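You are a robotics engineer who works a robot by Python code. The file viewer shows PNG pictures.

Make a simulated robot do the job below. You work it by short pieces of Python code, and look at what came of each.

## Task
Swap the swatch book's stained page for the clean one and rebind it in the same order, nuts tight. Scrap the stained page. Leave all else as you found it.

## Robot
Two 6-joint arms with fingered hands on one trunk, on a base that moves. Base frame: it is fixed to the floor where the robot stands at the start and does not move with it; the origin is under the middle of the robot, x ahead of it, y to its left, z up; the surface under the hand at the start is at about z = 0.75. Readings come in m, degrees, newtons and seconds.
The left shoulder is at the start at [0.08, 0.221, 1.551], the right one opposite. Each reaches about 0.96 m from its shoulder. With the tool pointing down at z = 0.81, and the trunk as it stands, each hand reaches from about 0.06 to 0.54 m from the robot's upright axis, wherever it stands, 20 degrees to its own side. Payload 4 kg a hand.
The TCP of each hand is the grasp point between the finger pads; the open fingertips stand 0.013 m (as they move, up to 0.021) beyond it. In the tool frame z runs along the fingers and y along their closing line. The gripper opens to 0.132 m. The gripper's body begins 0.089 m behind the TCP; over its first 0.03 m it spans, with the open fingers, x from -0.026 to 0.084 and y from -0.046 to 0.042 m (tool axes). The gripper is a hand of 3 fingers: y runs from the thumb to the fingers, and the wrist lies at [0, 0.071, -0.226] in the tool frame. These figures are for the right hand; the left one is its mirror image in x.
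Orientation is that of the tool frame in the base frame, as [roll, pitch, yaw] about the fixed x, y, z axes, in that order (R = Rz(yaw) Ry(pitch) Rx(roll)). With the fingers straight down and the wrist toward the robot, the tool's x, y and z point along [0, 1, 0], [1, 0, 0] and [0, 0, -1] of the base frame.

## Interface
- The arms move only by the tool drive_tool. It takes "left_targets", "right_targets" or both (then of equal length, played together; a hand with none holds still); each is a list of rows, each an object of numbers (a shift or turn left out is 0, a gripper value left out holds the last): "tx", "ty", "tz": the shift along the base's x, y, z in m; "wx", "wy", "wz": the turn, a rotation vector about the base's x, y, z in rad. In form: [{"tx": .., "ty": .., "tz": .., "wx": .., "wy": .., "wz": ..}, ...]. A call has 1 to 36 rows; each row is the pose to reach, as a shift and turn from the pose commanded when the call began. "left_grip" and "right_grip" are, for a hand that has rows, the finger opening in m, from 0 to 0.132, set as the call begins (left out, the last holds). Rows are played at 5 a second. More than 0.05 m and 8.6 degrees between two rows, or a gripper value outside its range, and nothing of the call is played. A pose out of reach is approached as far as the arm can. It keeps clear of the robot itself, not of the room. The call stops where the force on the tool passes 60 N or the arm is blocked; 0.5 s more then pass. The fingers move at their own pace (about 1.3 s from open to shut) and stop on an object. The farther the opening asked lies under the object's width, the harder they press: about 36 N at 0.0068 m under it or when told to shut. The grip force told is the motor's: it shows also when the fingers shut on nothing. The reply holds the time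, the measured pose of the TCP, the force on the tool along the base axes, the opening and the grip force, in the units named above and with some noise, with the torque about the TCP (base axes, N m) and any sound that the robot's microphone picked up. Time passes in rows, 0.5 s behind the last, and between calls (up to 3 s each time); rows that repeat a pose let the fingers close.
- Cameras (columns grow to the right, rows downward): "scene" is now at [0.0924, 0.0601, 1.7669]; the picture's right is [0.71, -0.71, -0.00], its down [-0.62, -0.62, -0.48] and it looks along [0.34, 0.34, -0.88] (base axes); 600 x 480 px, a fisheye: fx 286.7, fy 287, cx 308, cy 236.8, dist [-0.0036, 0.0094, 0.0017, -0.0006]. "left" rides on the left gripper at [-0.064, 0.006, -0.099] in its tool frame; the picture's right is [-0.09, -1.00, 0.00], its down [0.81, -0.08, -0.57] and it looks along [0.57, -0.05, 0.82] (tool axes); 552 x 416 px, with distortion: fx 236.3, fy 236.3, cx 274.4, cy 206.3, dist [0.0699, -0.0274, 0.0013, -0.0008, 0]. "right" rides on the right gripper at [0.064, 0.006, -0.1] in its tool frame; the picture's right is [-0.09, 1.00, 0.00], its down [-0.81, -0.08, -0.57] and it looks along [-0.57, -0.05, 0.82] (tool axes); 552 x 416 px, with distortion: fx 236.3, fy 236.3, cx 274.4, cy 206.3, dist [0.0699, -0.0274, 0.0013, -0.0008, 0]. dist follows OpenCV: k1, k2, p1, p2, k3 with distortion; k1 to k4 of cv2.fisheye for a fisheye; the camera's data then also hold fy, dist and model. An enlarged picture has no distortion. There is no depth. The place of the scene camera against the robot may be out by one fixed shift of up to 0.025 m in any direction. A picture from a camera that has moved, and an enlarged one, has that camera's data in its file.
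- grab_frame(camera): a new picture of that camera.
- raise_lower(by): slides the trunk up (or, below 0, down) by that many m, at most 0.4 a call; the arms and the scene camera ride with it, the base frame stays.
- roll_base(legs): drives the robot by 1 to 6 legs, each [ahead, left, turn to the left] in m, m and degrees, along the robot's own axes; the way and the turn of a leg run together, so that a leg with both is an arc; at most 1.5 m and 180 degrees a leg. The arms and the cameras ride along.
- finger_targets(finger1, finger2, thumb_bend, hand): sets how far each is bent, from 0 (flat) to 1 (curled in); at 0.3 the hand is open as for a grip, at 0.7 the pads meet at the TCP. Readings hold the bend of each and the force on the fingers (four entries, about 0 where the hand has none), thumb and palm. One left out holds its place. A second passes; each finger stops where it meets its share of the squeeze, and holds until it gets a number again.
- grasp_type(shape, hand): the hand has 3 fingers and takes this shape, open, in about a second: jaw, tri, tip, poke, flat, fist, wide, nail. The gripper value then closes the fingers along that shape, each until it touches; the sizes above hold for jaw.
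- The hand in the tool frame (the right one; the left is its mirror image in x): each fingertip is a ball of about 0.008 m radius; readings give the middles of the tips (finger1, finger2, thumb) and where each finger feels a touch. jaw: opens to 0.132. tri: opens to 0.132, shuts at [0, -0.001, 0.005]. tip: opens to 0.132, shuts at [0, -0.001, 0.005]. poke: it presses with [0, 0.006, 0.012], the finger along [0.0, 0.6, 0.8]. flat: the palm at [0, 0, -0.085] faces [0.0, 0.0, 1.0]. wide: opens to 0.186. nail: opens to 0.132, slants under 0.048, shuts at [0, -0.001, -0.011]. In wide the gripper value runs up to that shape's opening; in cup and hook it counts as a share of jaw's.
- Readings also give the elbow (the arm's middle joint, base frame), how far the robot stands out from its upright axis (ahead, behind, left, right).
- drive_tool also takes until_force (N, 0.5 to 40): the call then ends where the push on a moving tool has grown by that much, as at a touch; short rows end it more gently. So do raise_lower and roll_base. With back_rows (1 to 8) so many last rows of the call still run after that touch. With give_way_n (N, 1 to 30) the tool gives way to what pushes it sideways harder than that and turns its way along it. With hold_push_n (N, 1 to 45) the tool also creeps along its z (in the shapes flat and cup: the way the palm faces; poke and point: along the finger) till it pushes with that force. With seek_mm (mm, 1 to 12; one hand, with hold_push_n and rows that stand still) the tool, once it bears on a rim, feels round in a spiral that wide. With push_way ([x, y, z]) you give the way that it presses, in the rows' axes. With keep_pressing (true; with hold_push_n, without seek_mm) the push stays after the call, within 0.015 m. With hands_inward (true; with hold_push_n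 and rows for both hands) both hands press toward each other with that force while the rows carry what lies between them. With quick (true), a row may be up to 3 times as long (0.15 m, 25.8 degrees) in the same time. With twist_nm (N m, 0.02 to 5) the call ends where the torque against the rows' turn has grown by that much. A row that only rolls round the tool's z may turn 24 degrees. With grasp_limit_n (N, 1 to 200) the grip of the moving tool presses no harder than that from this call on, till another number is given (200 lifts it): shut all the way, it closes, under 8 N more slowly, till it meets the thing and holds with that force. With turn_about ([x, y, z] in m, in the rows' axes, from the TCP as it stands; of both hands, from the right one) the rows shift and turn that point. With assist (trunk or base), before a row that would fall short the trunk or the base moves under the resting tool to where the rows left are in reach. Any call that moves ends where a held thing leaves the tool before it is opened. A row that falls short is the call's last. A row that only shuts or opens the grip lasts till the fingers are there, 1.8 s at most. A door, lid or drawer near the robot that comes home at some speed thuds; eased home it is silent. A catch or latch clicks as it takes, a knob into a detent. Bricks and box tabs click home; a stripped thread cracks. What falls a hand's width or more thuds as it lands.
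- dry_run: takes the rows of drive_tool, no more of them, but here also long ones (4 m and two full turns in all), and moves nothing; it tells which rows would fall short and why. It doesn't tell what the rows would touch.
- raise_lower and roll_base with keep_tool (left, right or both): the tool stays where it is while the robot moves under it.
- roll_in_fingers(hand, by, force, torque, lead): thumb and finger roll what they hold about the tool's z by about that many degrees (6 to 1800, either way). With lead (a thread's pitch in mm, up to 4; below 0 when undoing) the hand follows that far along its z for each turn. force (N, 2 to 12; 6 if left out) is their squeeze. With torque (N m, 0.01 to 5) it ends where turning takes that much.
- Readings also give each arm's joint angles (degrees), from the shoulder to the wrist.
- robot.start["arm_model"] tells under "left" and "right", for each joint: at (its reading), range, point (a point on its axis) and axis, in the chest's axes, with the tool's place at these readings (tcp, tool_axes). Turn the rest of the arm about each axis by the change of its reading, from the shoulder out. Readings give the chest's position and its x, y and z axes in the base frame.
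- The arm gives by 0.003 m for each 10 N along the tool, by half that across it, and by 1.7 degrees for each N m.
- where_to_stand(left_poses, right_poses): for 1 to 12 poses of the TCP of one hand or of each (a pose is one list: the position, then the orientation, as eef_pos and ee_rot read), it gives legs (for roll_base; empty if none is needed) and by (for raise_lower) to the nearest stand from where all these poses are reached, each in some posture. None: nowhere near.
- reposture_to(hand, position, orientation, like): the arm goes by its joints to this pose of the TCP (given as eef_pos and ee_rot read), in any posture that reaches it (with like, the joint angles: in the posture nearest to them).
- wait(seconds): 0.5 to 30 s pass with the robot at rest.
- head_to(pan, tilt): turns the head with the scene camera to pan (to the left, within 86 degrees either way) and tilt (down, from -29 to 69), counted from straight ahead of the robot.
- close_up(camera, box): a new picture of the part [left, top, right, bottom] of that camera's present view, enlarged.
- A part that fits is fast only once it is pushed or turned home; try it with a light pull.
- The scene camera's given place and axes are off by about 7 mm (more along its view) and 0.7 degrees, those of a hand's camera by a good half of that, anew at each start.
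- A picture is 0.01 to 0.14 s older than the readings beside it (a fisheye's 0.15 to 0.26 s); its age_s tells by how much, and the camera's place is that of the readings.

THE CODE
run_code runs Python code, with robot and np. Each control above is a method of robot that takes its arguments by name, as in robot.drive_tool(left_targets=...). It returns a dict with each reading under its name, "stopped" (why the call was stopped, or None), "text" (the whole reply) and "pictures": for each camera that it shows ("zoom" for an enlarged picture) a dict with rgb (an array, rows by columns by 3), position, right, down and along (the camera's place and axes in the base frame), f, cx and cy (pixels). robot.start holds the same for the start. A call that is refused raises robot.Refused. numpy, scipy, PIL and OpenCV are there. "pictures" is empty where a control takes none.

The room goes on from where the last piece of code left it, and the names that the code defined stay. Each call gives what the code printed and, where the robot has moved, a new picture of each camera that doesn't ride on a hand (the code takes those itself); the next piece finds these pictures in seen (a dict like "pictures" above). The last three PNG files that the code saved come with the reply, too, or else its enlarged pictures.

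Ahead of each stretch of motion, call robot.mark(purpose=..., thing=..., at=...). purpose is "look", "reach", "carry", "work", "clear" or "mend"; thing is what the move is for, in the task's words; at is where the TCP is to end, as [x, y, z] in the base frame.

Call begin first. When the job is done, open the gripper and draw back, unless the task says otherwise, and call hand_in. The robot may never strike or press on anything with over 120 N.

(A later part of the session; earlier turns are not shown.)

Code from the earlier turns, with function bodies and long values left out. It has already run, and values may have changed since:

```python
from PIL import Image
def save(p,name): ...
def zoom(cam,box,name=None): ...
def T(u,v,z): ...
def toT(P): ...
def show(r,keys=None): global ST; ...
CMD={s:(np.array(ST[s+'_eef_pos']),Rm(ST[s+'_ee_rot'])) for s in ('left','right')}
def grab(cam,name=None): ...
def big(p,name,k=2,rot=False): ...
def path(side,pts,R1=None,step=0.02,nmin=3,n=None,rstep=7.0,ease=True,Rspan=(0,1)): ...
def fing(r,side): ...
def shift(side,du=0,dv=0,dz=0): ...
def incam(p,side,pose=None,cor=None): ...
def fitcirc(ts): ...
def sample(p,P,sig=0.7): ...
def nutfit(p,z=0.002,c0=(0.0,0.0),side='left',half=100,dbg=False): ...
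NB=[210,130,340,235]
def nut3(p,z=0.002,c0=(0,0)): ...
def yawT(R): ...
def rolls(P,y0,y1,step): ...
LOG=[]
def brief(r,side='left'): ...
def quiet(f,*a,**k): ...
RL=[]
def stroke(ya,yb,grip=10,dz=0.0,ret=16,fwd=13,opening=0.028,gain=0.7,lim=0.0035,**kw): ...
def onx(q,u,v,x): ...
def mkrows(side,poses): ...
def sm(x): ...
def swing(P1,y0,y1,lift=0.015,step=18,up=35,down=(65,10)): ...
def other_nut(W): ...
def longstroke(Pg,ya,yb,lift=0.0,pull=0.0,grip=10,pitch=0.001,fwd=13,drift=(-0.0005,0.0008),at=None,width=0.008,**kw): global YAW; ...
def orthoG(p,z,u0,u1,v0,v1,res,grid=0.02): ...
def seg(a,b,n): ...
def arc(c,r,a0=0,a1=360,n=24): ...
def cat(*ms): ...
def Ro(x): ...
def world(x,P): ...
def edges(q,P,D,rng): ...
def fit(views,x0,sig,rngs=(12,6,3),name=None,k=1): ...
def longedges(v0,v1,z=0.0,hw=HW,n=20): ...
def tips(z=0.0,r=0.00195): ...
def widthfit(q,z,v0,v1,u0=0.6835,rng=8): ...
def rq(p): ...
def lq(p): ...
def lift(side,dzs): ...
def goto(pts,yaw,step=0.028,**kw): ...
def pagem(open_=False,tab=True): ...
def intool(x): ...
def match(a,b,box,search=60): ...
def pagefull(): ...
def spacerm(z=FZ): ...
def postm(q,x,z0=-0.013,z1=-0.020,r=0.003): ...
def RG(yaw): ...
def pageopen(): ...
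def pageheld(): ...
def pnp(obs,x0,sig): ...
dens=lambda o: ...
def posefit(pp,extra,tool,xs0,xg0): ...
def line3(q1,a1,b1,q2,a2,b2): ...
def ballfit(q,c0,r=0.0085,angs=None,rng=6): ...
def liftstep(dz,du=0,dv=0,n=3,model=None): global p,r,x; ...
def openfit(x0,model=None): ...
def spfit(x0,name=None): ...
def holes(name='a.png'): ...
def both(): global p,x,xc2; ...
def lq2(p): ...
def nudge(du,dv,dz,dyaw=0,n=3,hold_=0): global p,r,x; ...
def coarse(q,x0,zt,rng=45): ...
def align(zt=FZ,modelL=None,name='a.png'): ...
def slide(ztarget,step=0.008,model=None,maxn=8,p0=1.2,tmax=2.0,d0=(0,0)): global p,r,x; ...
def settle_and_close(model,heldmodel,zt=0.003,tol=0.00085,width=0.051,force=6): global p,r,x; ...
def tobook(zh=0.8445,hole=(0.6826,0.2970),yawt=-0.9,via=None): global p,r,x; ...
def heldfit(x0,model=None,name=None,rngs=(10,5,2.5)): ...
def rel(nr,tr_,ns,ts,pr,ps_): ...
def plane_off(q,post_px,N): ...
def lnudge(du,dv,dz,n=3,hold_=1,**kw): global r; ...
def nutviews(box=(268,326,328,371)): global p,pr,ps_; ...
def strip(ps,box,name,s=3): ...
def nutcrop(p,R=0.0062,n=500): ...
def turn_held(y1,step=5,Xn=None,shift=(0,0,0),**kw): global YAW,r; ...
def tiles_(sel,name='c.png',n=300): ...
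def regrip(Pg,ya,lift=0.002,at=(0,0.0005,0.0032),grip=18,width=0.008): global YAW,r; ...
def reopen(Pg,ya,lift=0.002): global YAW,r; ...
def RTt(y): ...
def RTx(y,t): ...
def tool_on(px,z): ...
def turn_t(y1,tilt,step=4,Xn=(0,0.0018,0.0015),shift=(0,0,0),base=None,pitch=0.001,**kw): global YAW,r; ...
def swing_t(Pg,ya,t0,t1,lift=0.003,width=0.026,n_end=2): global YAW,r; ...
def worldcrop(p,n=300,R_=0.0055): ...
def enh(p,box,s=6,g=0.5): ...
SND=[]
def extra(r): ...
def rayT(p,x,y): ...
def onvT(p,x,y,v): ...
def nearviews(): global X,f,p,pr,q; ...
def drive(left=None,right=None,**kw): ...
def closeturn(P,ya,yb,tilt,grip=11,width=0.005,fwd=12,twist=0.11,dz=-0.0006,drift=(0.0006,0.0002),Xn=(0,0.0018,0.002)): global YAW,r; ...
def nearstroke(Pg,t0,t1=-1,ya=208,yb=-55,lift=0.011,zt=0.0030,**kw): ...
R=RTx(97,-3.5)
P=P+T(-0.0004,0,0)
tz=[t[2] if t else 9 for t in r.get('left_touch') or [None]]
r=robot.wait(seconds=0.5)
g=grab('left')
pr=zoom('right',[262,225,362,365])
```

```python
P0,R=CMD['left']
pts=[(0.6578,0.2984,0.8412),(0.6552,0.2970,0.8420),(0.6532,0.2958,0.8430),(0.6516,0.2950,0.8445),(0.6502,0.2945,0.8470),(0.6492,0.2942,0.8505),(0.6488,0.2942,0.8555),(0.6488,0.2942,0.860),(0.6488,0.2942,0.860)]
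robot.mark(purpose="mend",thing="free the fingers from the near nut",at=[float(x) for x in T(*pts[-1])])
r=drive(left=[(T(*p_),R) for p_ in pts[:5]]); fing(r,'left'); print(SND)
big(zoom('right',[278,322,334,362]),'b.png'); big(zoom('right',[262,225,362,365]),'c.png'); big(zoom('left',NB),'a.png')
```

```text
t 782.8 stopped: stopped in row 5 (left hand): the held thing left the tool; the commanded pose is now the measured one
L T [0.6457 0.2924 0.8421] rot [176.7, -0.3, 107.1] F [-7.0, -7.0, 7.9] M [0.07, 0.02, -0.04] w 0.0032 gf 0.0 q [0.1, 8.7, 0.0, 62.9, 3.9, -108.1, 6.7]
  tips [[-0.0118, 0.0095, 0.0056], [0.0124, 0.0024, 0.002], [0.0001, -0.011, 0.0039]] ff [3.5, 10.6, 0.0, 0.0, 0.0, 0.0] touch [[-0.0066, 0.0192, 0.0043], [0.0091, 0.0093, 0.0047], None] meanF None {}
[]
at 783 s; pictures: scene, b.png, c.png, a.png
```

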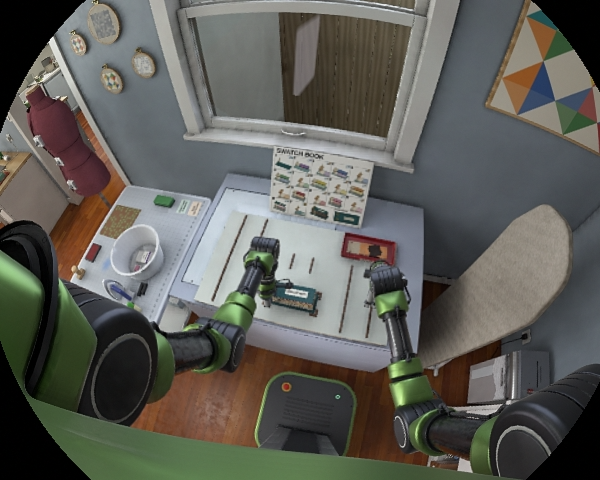

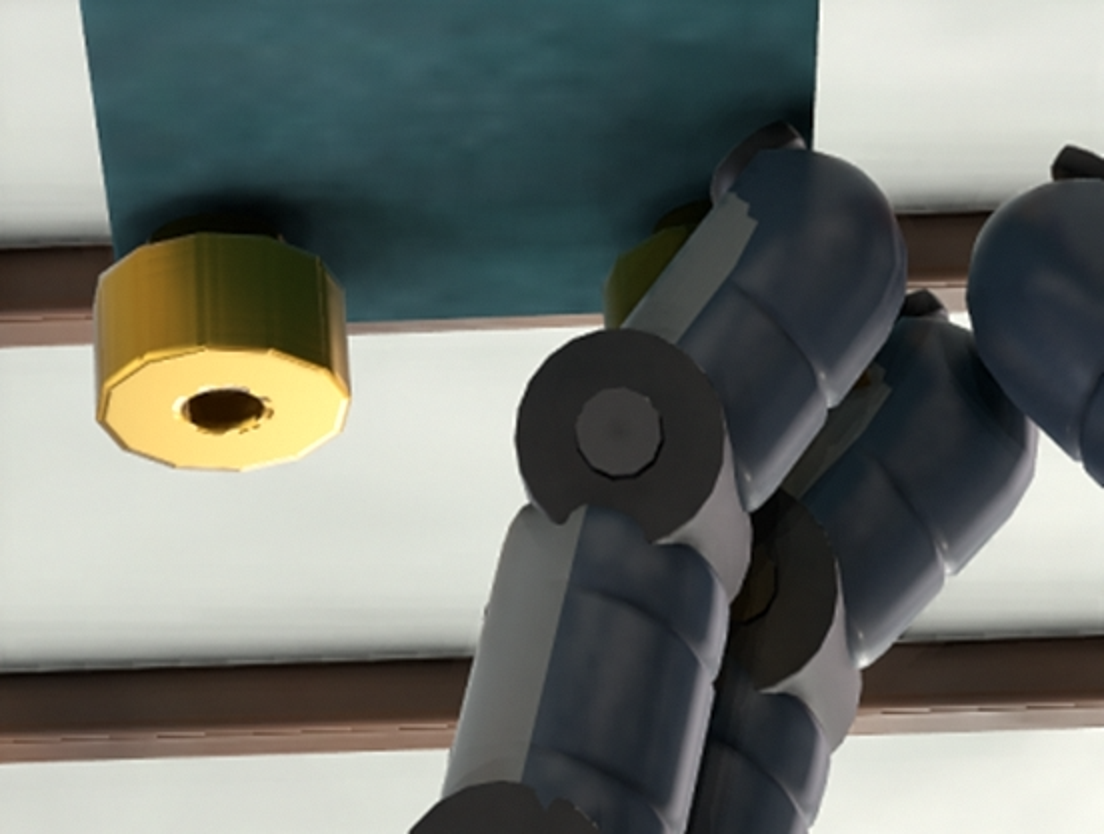

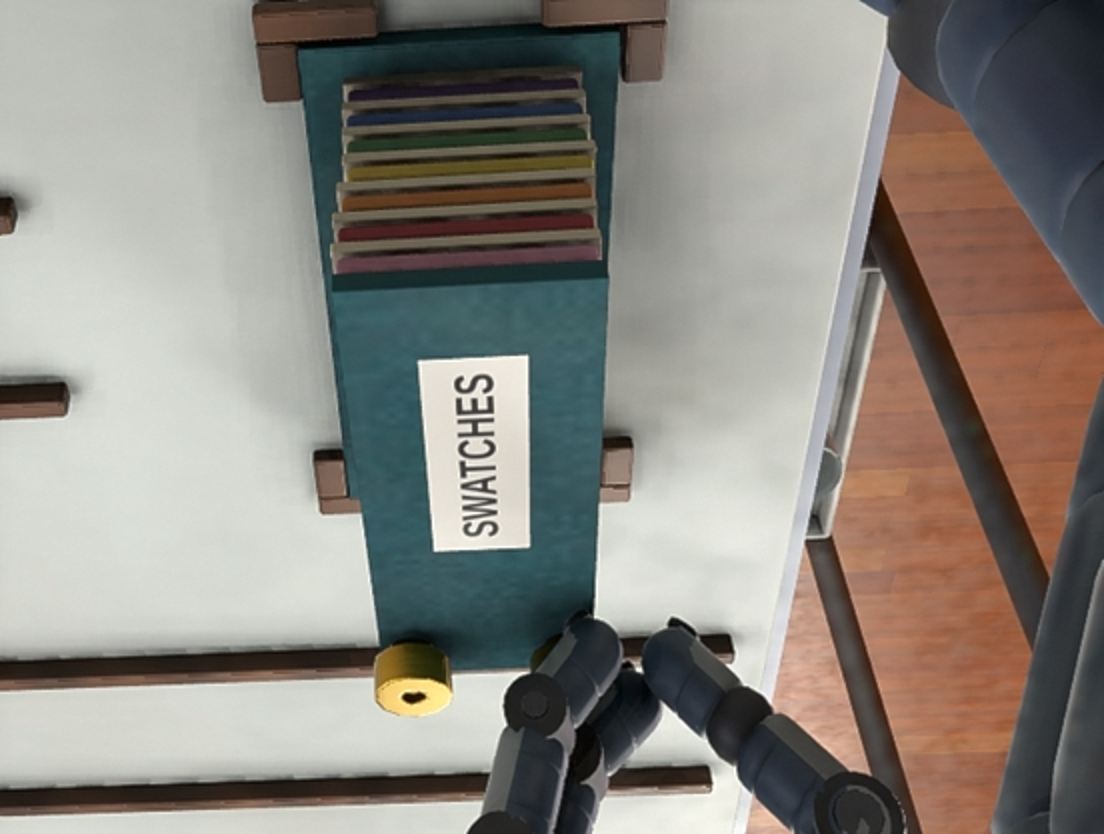

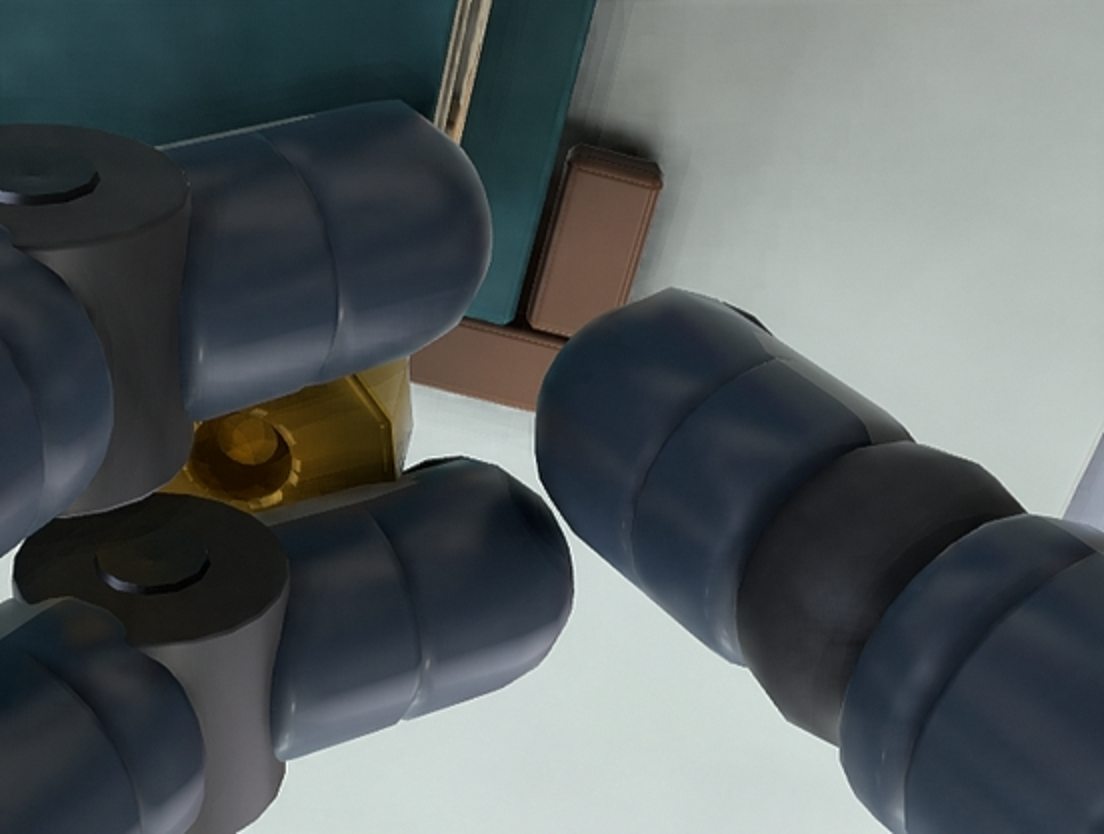

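```python
R=RTx(97,-3.5)
pts=[(0.6432,0.2912,0.8432),(0.6402,0.2900,0.8448),(0.6378,0.2894,0.8475),(0.6365,0.2892,0.852),(0.6365,0.2895,0.858),(0.6375,0.290,0.862),(0.6375,0.290,0.862)]
r=drive(left=[(T(*p_),R) for p_ in pts]); fing(r,'left'); print(SND)
if r['stopped'] and r['left_eef_pos'][2]<0.85:
    r=drive(left=[(T(*p_),R) for p_ in pts[1:]]); fing(r,'left')
big(zoom('right',[278,322,334,362]),'b.png'); big(zoom('right',[262,225,362,365]),'c.png'); big(zoom('left',[150,100,330,236]),'a.png')
```

```text
t 784.8 stopped: None
L T [0.6414 0.2927 0.8616] rot [176.2, 0.2, 107.2] F [0.1, 0.0, 0.4] M [0.0, 0.01, -0.02] w 0.0048 gf 0.0 q [0.2, 6.0, 0.0, 69.9, 4.2, -111.8, 6.8]
  tips [[-0.0118, 0.0095, 0.0056], [0.0114, 0.0151, 0.0076], [0.0001, -0.011, 0.0039]] ff [0.1, 0.0, 0.0, 0.1, 0.0, 0.0] touch None meanF None {}
[]
at 785 s; pictures: scene, b.png, c.png, a.png
```

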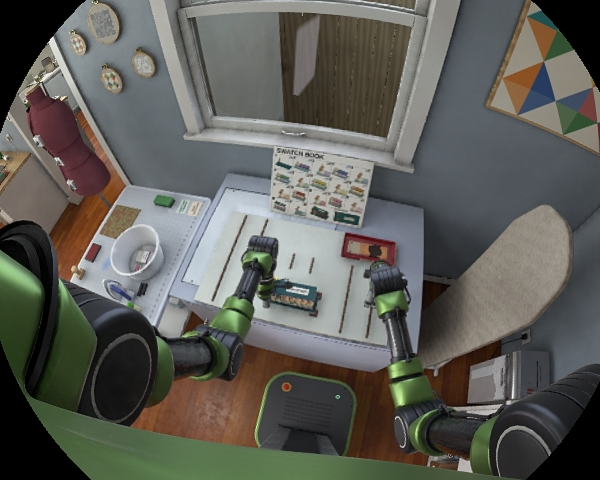

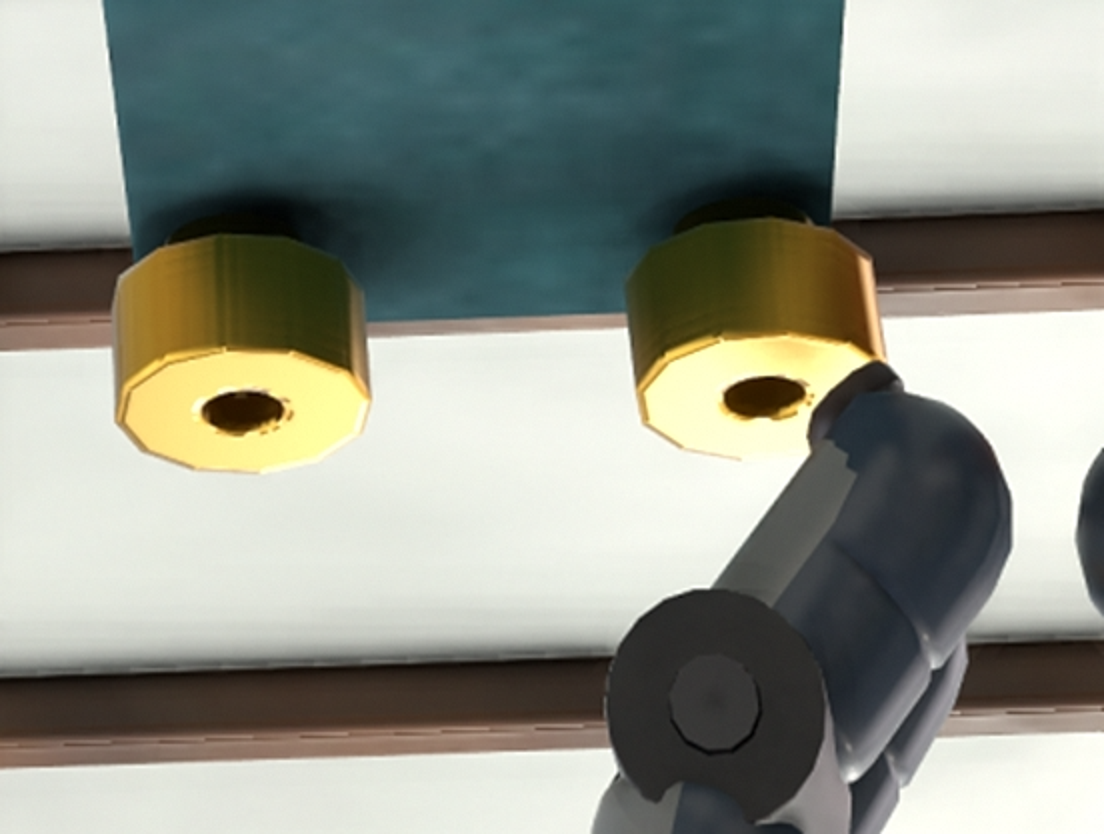

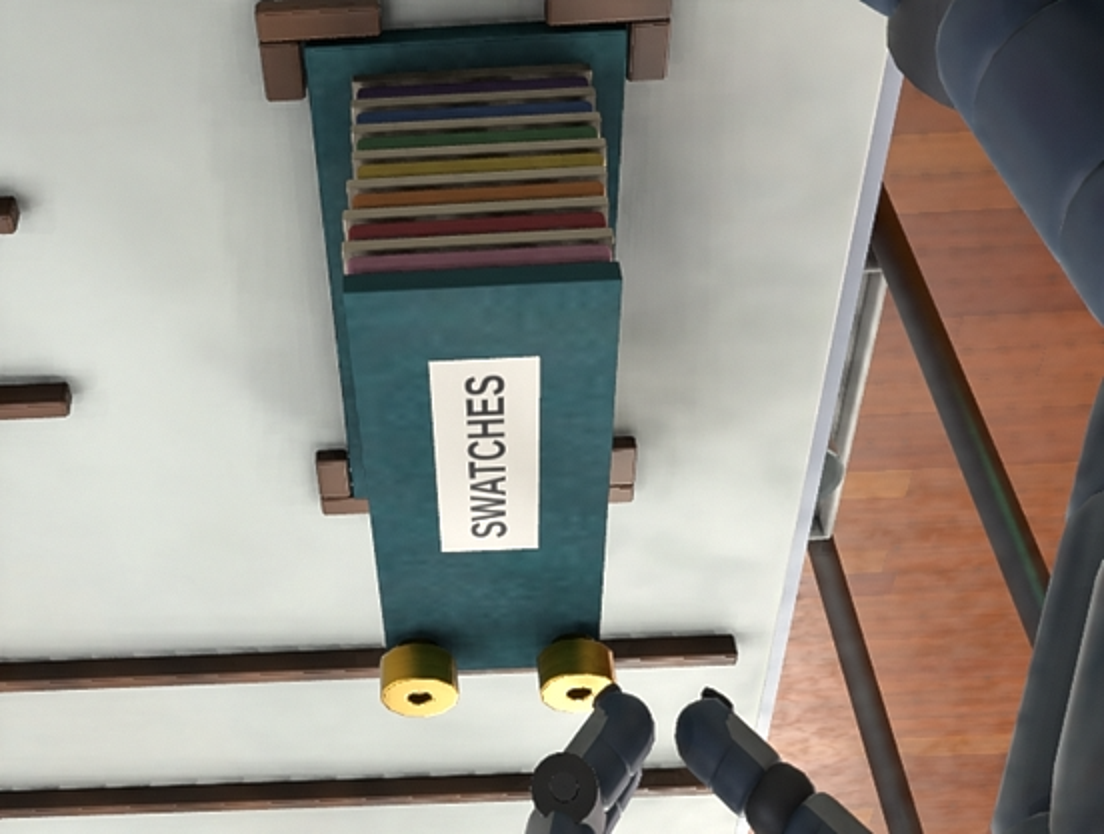

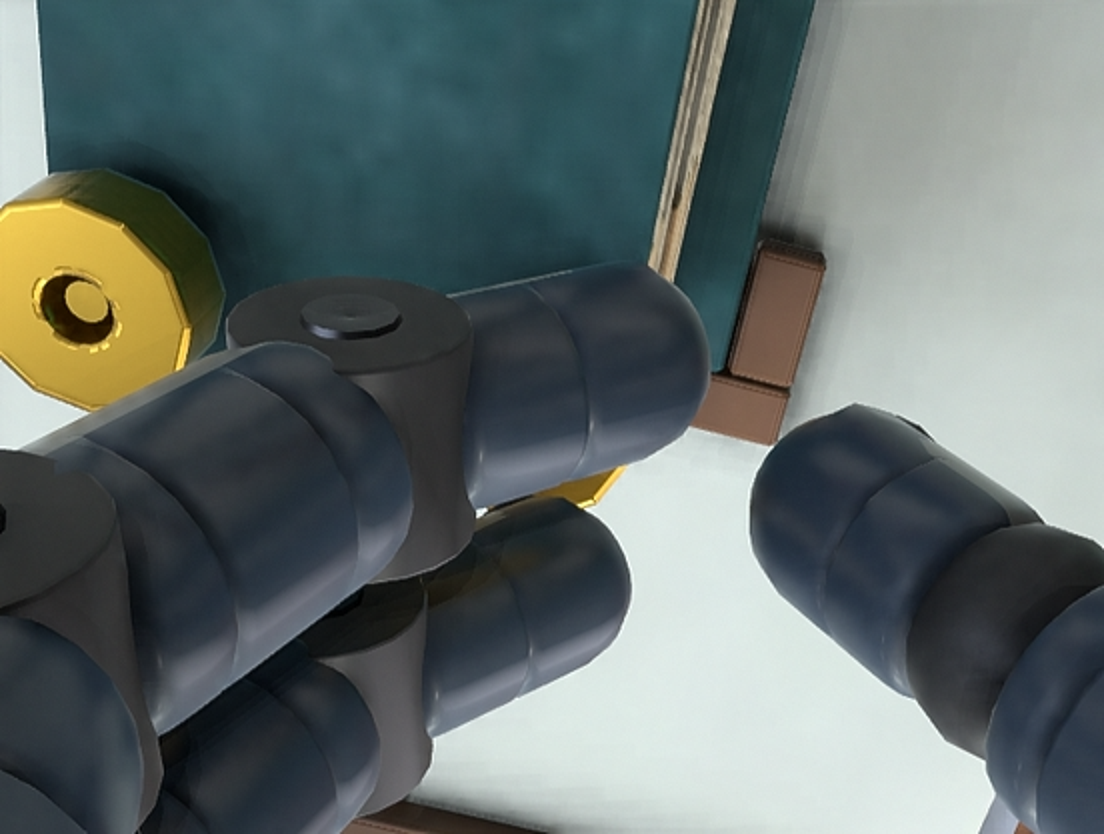

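```python
G=T(0.6612,0.2988,0.8428); R=RTx(100,-3)
robot.mark(purpose="reach",thing="near nut",at=[float(x) for x in G])
ps=path('left',[(0.650,0.295,0.864),(0.6612,0.2988,0.860),(0.6612,0.2988,0.8455)],R1=R,step=0.008)
r=quiet(drive,left=ps+[ps[-1]],left_grip=0.023,until_force=3); YAW=100; show(r,['left']); fing(r,'left')
p=zoom('left',NB); X,f=nut3(p); P,R=CMD['left']; LOG.append((toT(P+R@X),p)); print('free',X*1e3,f['ph'],(f['ph']-YAW)%30,f['mad'],toT(P+R@X),SND); big(p,'a.png'); big(zoom('right',[278,322,334,362]),'b.png')
fr=[l[1] for l in LOG if l[0] is not None][-3:]
Image.fromarray(np.concatenate([worldcrop(p_) for p_ in fr],1)).save('c.png')
```

```text
t 787.4 stopped: stopped in row 8 (left hand): the force on the tool changed by as much as was asked; the commanded pose now lies on the row's line, as far along as the tool got
L T [0.6642 0.3002 0.847 ] rot [177.2, 0.1, 110.2] F [-2.3, -0.1, 0.3] M [-0.04, 0.01, -0.01] w 0.0226 gf 0.1 q [1.8, 11.8, 0.0, 59.5, 5.1, -108.0, 7.8]
  tips [[-0.0118, 0.0189, 0.005], [0.0121, 0.0186, 0.0046], [0.0001, -0.0208, 0.0048]] ff [0.1, 0.1, 0.0, 0.0, 1.4, 0.1] touch [None, None, [-0.0007, -0.0139, 0.0047]] meanF None {}
free [-1.9605 -2.985   7.7448] 21.34798228149573 11.347982281495732 0.06023075258864037 [0.662  0.2978 0.8391] []
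at 787 s; pictures: scene, a.png, b.png, c.png
```

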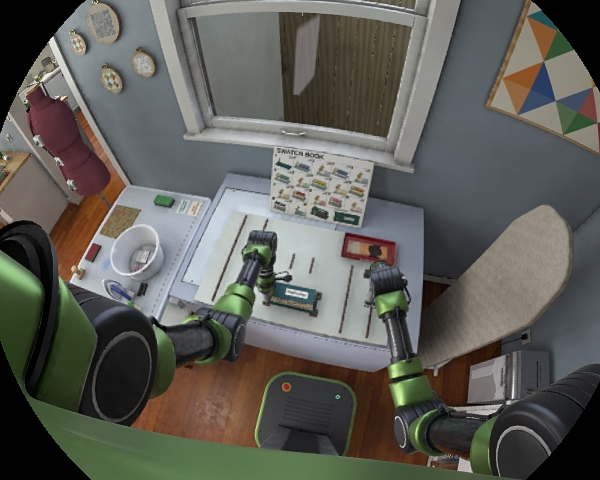

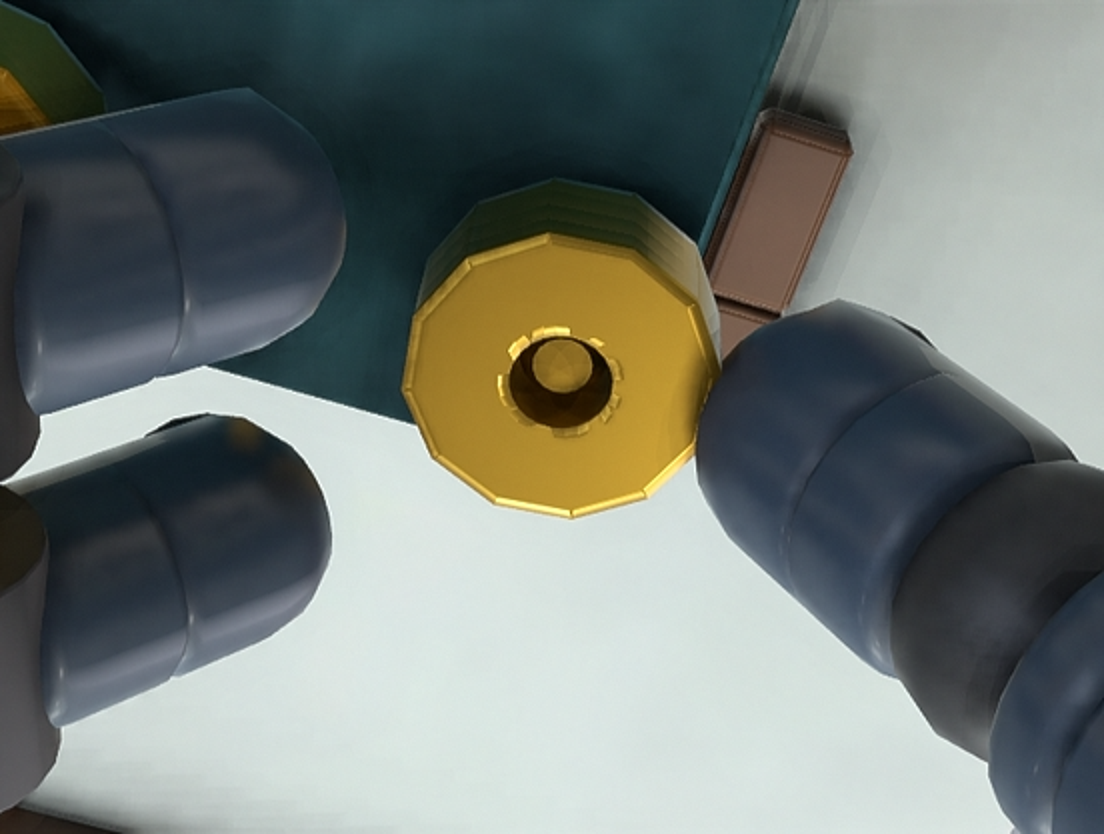

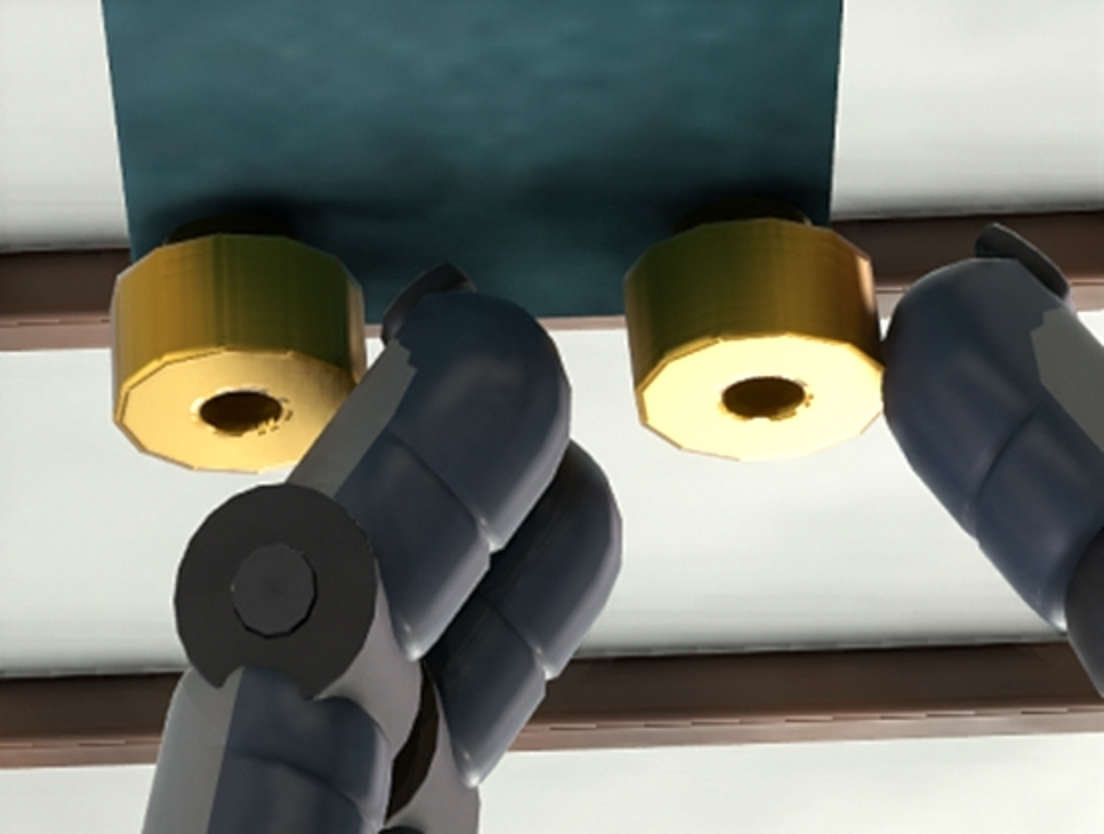

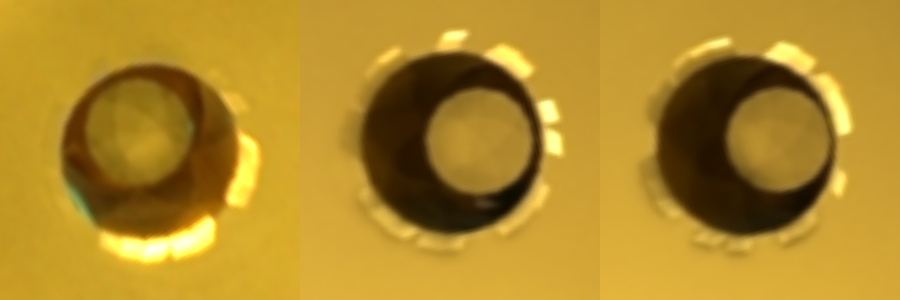

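```python
P0=CMD['left'][0]; G=T(0.6611,0.2975,0.8430); R=RTx(100,-3.5)
r=quiet(drive,left=[(P0+(G-P0)*[a,a,b],R) for a,b in ((0.6,0.15),(1,0.5),(1,0.85),(1,1),(1,1),(1,1))]); show(r,['left']); print(r.get('left_mean force'))
p=zoom('left',NB); X,f=nut3(p); print('free',X*1e3,f['ph'],(f['ph']-YAW)%30,f['mad']); big(p,'a.png'); big(zoom('right',[278,322,334,362]),'b.png')
```

```text
t 788.6 stopped: None
L T [0.6639 0.2974 0.8426] rot [176.6, 0.1, 110.2] F [-0.6, -0.1, -0.2] M [0.02, -0.02, 0.0] w 0.0242 gf 0.0 q [1.4, 11.1, 0.0, 59.7, 5.2, -107.1, 8.1]
[0.09, 0.11, -0.08]
free [1.4004 0.4981 5.7813] 21.806807336982587 11.806807336982587 0.04579482520959688
at 789 s; pictures: scene, a.png, b.png
```

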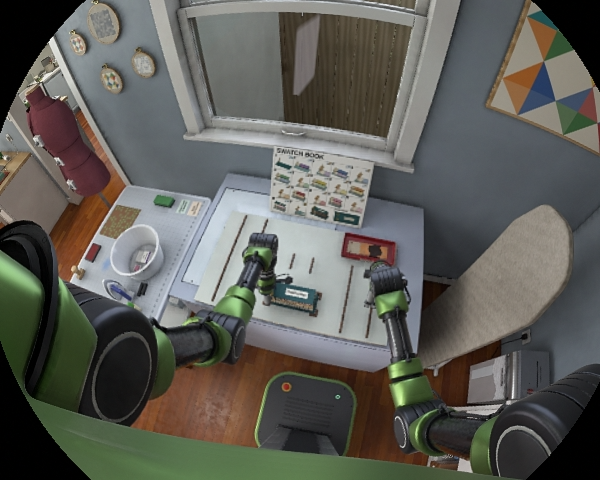

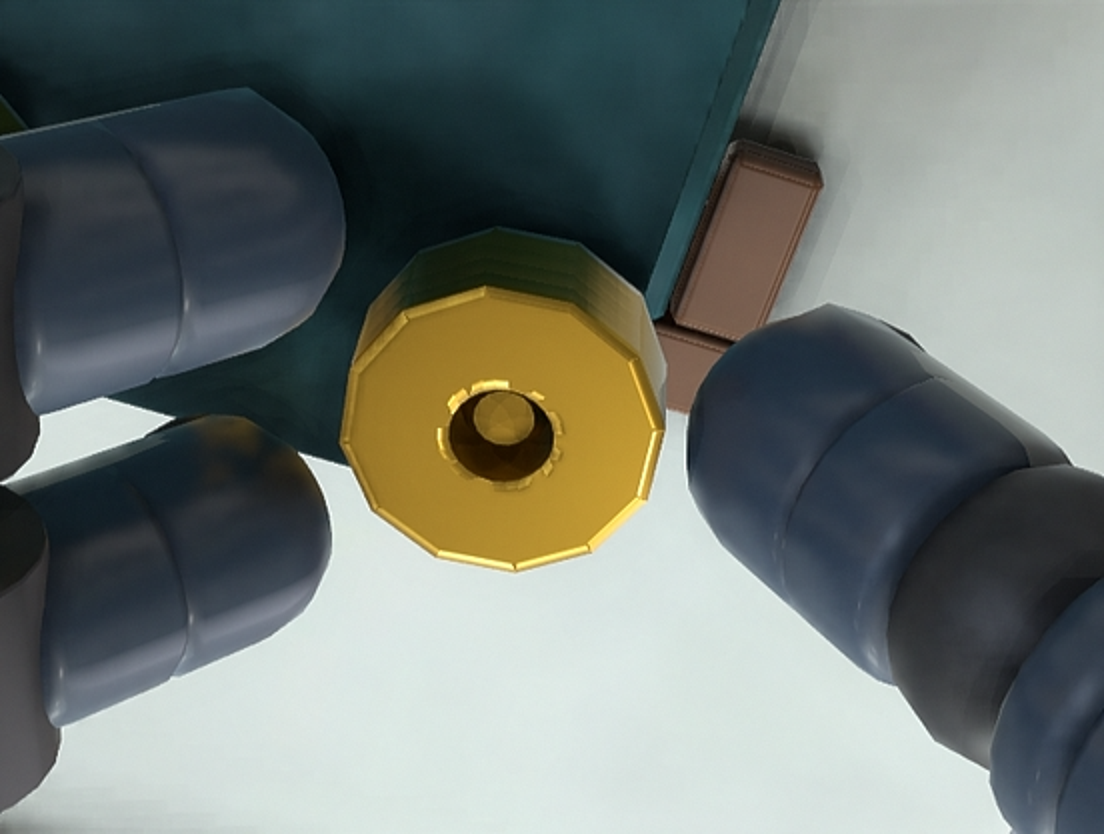

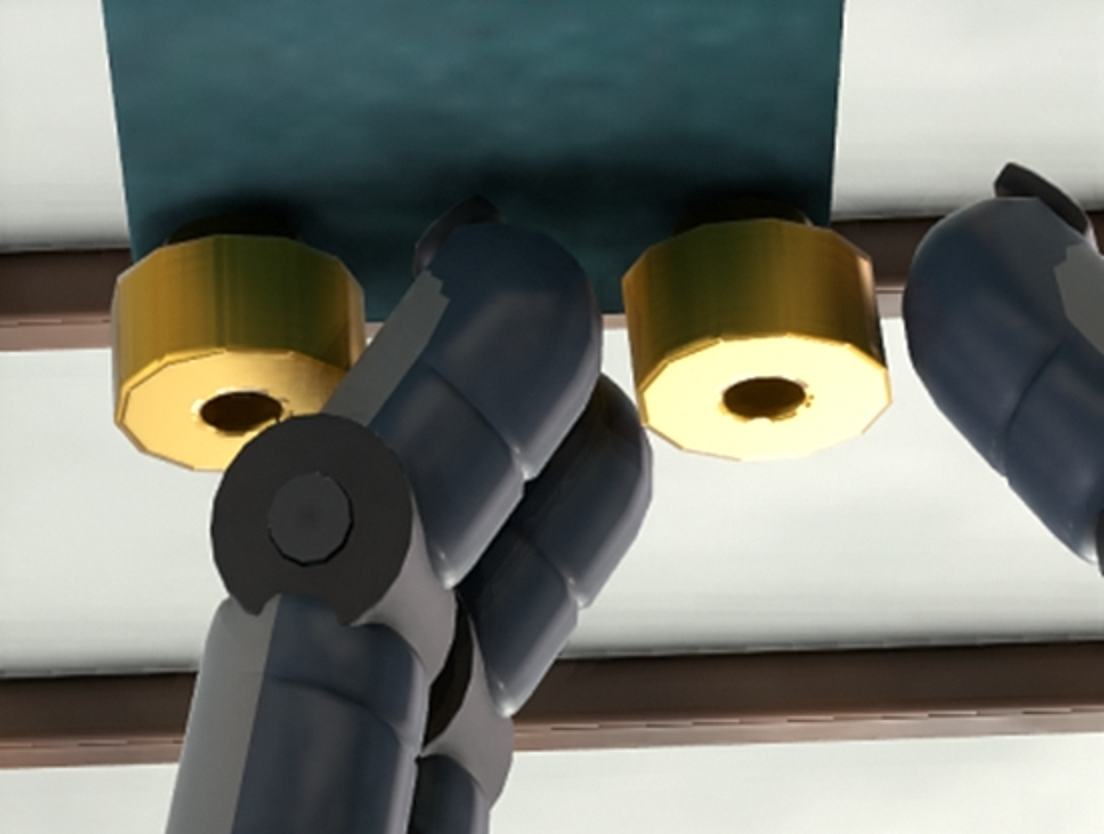

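```python
p=zoom('left',NB,'a.png'); print(nut3(p)[0]*1e3)
p2=zoom('right',[278,322,334,362],'b.png')
p3=zoom('right',[262,225,362,365],'c.png')
```

```text
[1.3598 0.5042 5.7423]
at 789 s; pictures: a.png, b.png, c.png
```

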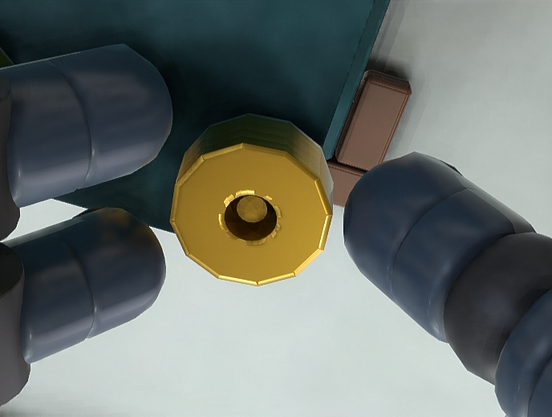

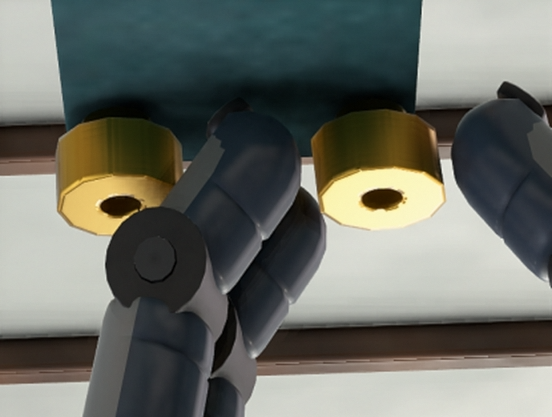

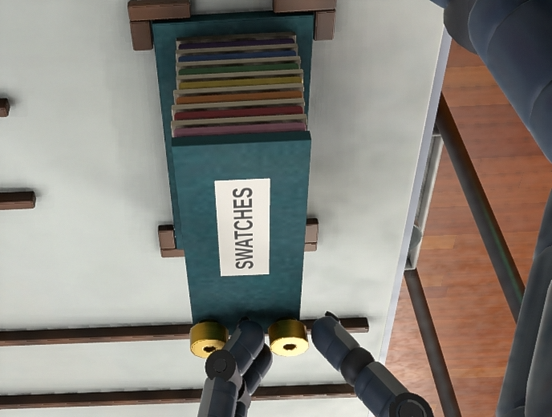

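```python
P,R=CMD['left']; X=nut3(p)[0]
P1=P+R@((X-[0,0.001,0.0041])*[0.7,0.7,0.9]); print(toT(P1))
robot.mark(purpose='work',thing='near nut',at=[float(x) for x in P1])
ok=closeturn(P1,100,-62,-3.5,grip=11,width=0.008,fwd=12,twist=0.12,dz=0.0,drift=(0.0004,0.0002),Xn=(0,0.0015,0.003))
print(ok)
p=LOG[-1][1]; save(p,'a.png'); X,f=nut3(p); print(X*1e3,(f['ph']-YAW)%30,f['mad'])
p2=zoom('right',[278,322,334,362],'b.png')
```

```text
[0.6607 0.2984 0.8415]
  closed: nut [-1.3  1.6  2. ] read [0.6608 0.2997 0.8411] F [-1.9, -0.9, -0.4] Mz 0.0 w 0.0169 gf 10.8 touch z [0.0031, 0.003, 0.0028]
  turned to -62 None read [0.6667 0.2996 0.8403] F [0.3, -4.0, -0.2] Mz 0.06 w 0.0083 gf 7.1 tips [[-0.0125, 0.012, 0.0037], [0.0113, 0.0063, 0.0041], [0.0, -0.0095, 0.0023]] touch z [0.0046, 0.0076, 0.0029] t 793.3 []
True
[-17.8148  -5.626  -14.9274] 9.682276592146309 0.6027796913272206
at 793 s; pictures: scene, a.png, b.png
```

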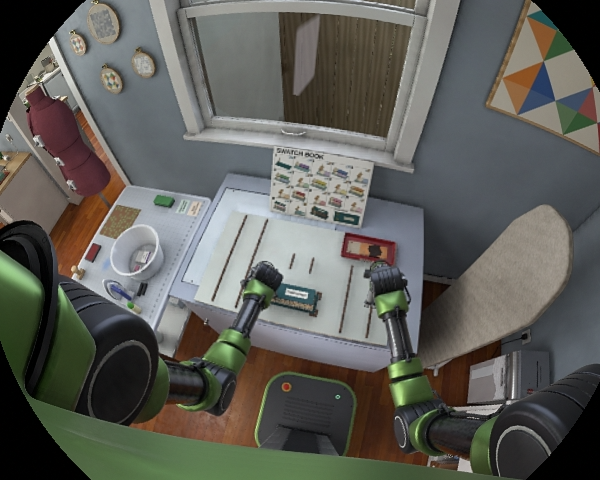

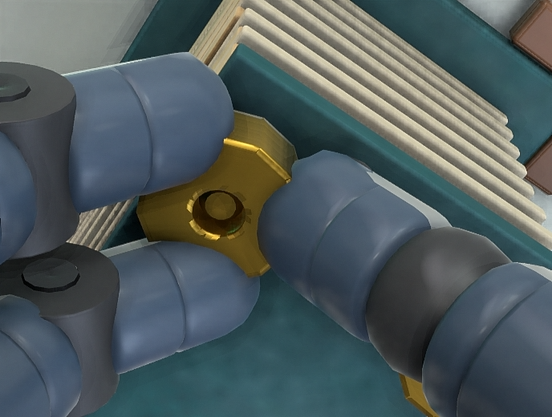

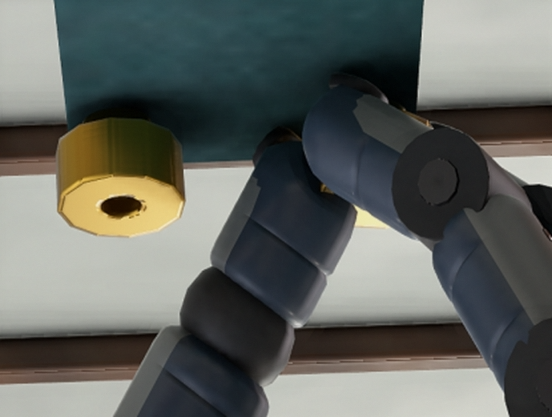

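```python
def back_to(Pg,ya,t0,t1,lift=0.008,width=0.024,nd=3):
    global YAW,r
    P,R=CMD['left']
    n=int(np.ceil(abs(ya-YAW)/18))+1; s=np.linspace(0,1,n+1)[1:]; s=0.55*s+0.45*sm(s); out=[]
    for i,t in enumerate(s):
        y=YAW+(ya-YAW)*t; Pp=P+(Pg-P)*sm(t*1.2); Pp[2]=P[2]+(Pg[2]+lift-P[2])*sm(abs(y-YAW)/45)
        if abs(ya-y)<22: Pp[2]-=lift*0.35*(1-abs(ya-y)/22)
        out.append((Pp,RTx(y,t0+(t1-t0)*t)))
    z0=out[-1][0][2]
    for f_ in [0.5,0.85,1,1]: out.append((np.r_[Pg[:2],z0+(Pg[2]-z0)*f_],out[-1][1]))
    r=quiet(drive,left=[(P+[0,0,0.0005],R)]*2+out,left_grip=width,quick=True); YAW=ya if not r['stopped'] else (yawT(CMD['left'][1])+90)%360-90
    p=zoom('left',NB); X,f=nut3(p); P,R=CMD['left']; W=toT(P+R@X); LOG.append((W,p)); RL.append(zoom('right',[278,322,334,362]))
    print('free: nut tool',X*1e3,'world',W,'ph %.1f ph-yaw %.1f mad %.3f'%(f['ph'],(f['ph']-YAW)%30,f['mad']),'F',r.get('left_mean force') or r['left_wrist_force'],'read',toT(r['left_eef_pos']),r['stopped'])
    return X,f
pprev=LOG[-3][1] if False else None
Pg=T(0.6607,0.2984,0.8418)
robot.mark(purpose='reach',thing='near nut',at=[float(x) for x in Pg])
X,f=back_to(Pg,100,-3.5,-3.5)
save(LOG[-1][1],'a.png'); save(RL[-1],'b.png')
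from PIL import Image
Image.fromarray(np.hstack([worldcrop(q) for W,q in [l for l in LOG if l[0] is not None][-3:]])).save('c.png')
```

```text
free: nut tool [ 0.9464 -0.2121  6.0459] world [0.6607 0.2994 0.8358] ph 9.3 ph-yaw 29.3 mad 0.036 F [-0.2, -1.0, 1.7] read [0.6623 0.2987 0.8433] None
at 798 s; pictures: scene, a.png, b.png, c.png
```

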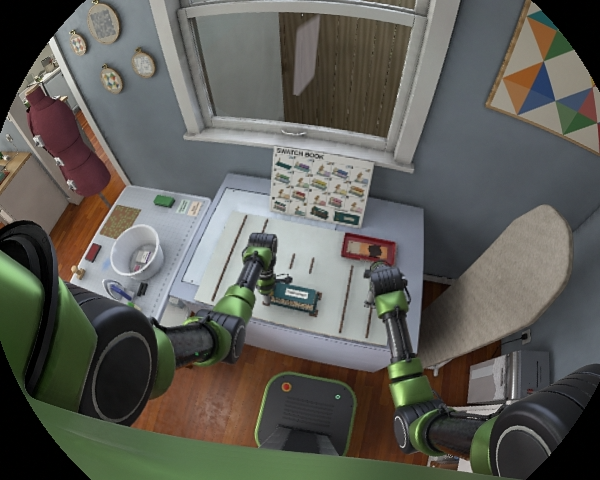

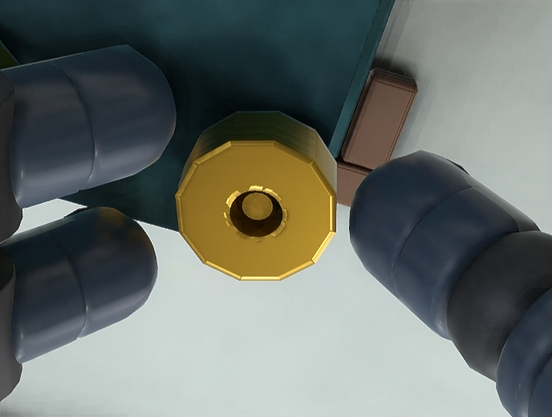

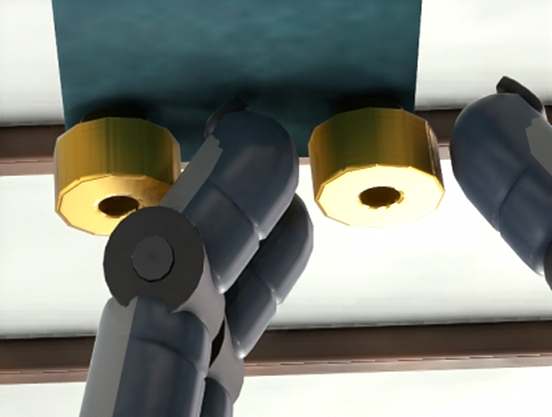

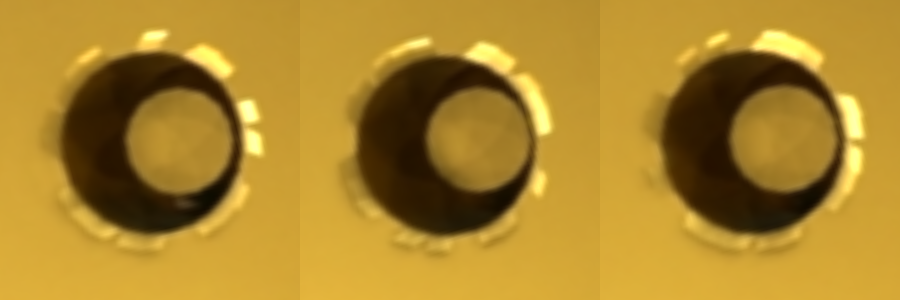

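```python
def stroke(X,zt=0.0045,ya=100,yb=-62,tilt=-3.5,grip=10,width=0.008,twist=0.12,thing='near nut'):
    P,R=CMD['left']
    P1=P+R@((X-[0,0.001,zt])*[0.7,0.7,0.7]); print('grip at',toT(P1))
    robot.mark(purpose='work',thing=thing,at=[float(x) for x in P1])
    ok=closeturn(P1,ya,yb,tilt,grip=grip,width=width,fwd=12,twist=twist,dz=0.0,drift=(0.0,0.0002),Xn=(0,0.0015,0.003))
    return ok,P1
ok,P1=stroke(X)
save(LOG[-1][1],'a.png')
p2=zoom('right',[278,322,334,362],'b.png')
```

```text
grip at [0.6598 0.2989 0.8407]
  closed: nut [-5.3  7.3  3.8] read [0.6598 0.2997 0.8407] F [-2.9, -1.4, 0.1] Mz 0.02 w 0.0106 gf 9.4 touch z [0.0038, 0.0028, 0.0019]
  turned to -33 stopped in row 13 (left hand): the torque grew by the amount asked; the commanded pose is now the measured one read [0.6644 0.3019 0.841 ] F [-2.1, 0.5, 4.8] Mz 0.11 w 0.01 gf 0.7 tips [[-0.0118, 0.0111, 0.0056], [0.0127, 0.0137, 0.0057], [0.0, -0.0133, 0.0038]] touch z [None, 0.0055, None] t 802.3 []
at 802 s; pictures: scene, a.png, b.png
```

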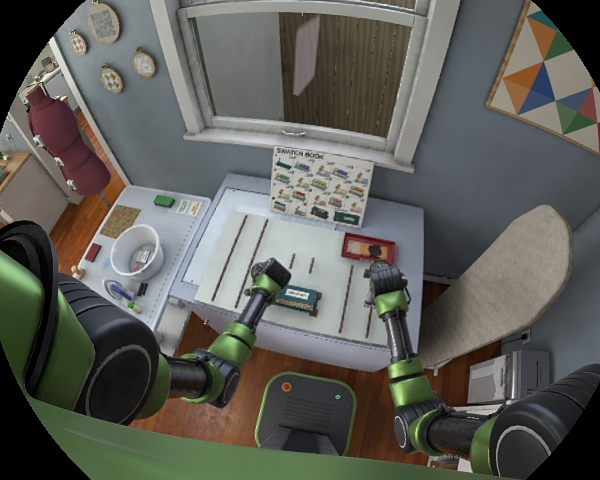

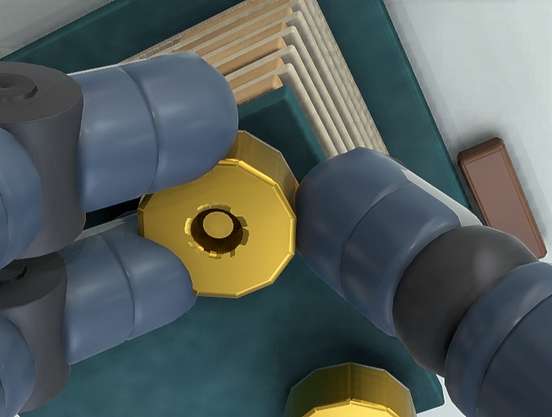

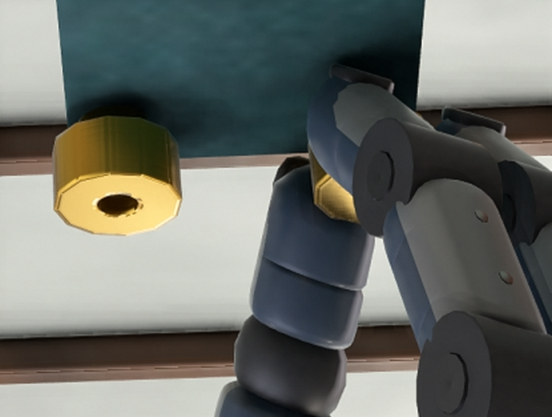

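```python
Pg=T(0.6603,0.2987,0.8420)
robot.mark(purpose='reach',thing='near nut',at=[float(x) for x in Pg])
X,f=back_to(Pg,100,-3.5,-2.5)
save(LOG[-1][1],'a.png'); save(RL[-1],'b.png')
Image.fromarray(np.hstack([worldcrop(q) for W,q in [l for l in LOG if l[0] is not None][-3:]])).save('c.png')
```

```text
free: nut tool [-0.4378  2.1031  5.341 ] world [0.6627 0.2987 0.8368] ph 23.1 ph-yaw 13.1 mad 0.046 F [-0.2, 0.0, 1.5] read [0.6585 0.3002 0.8421] None
at 806 s; pictures: scene, a.png, b.png, c.png
```

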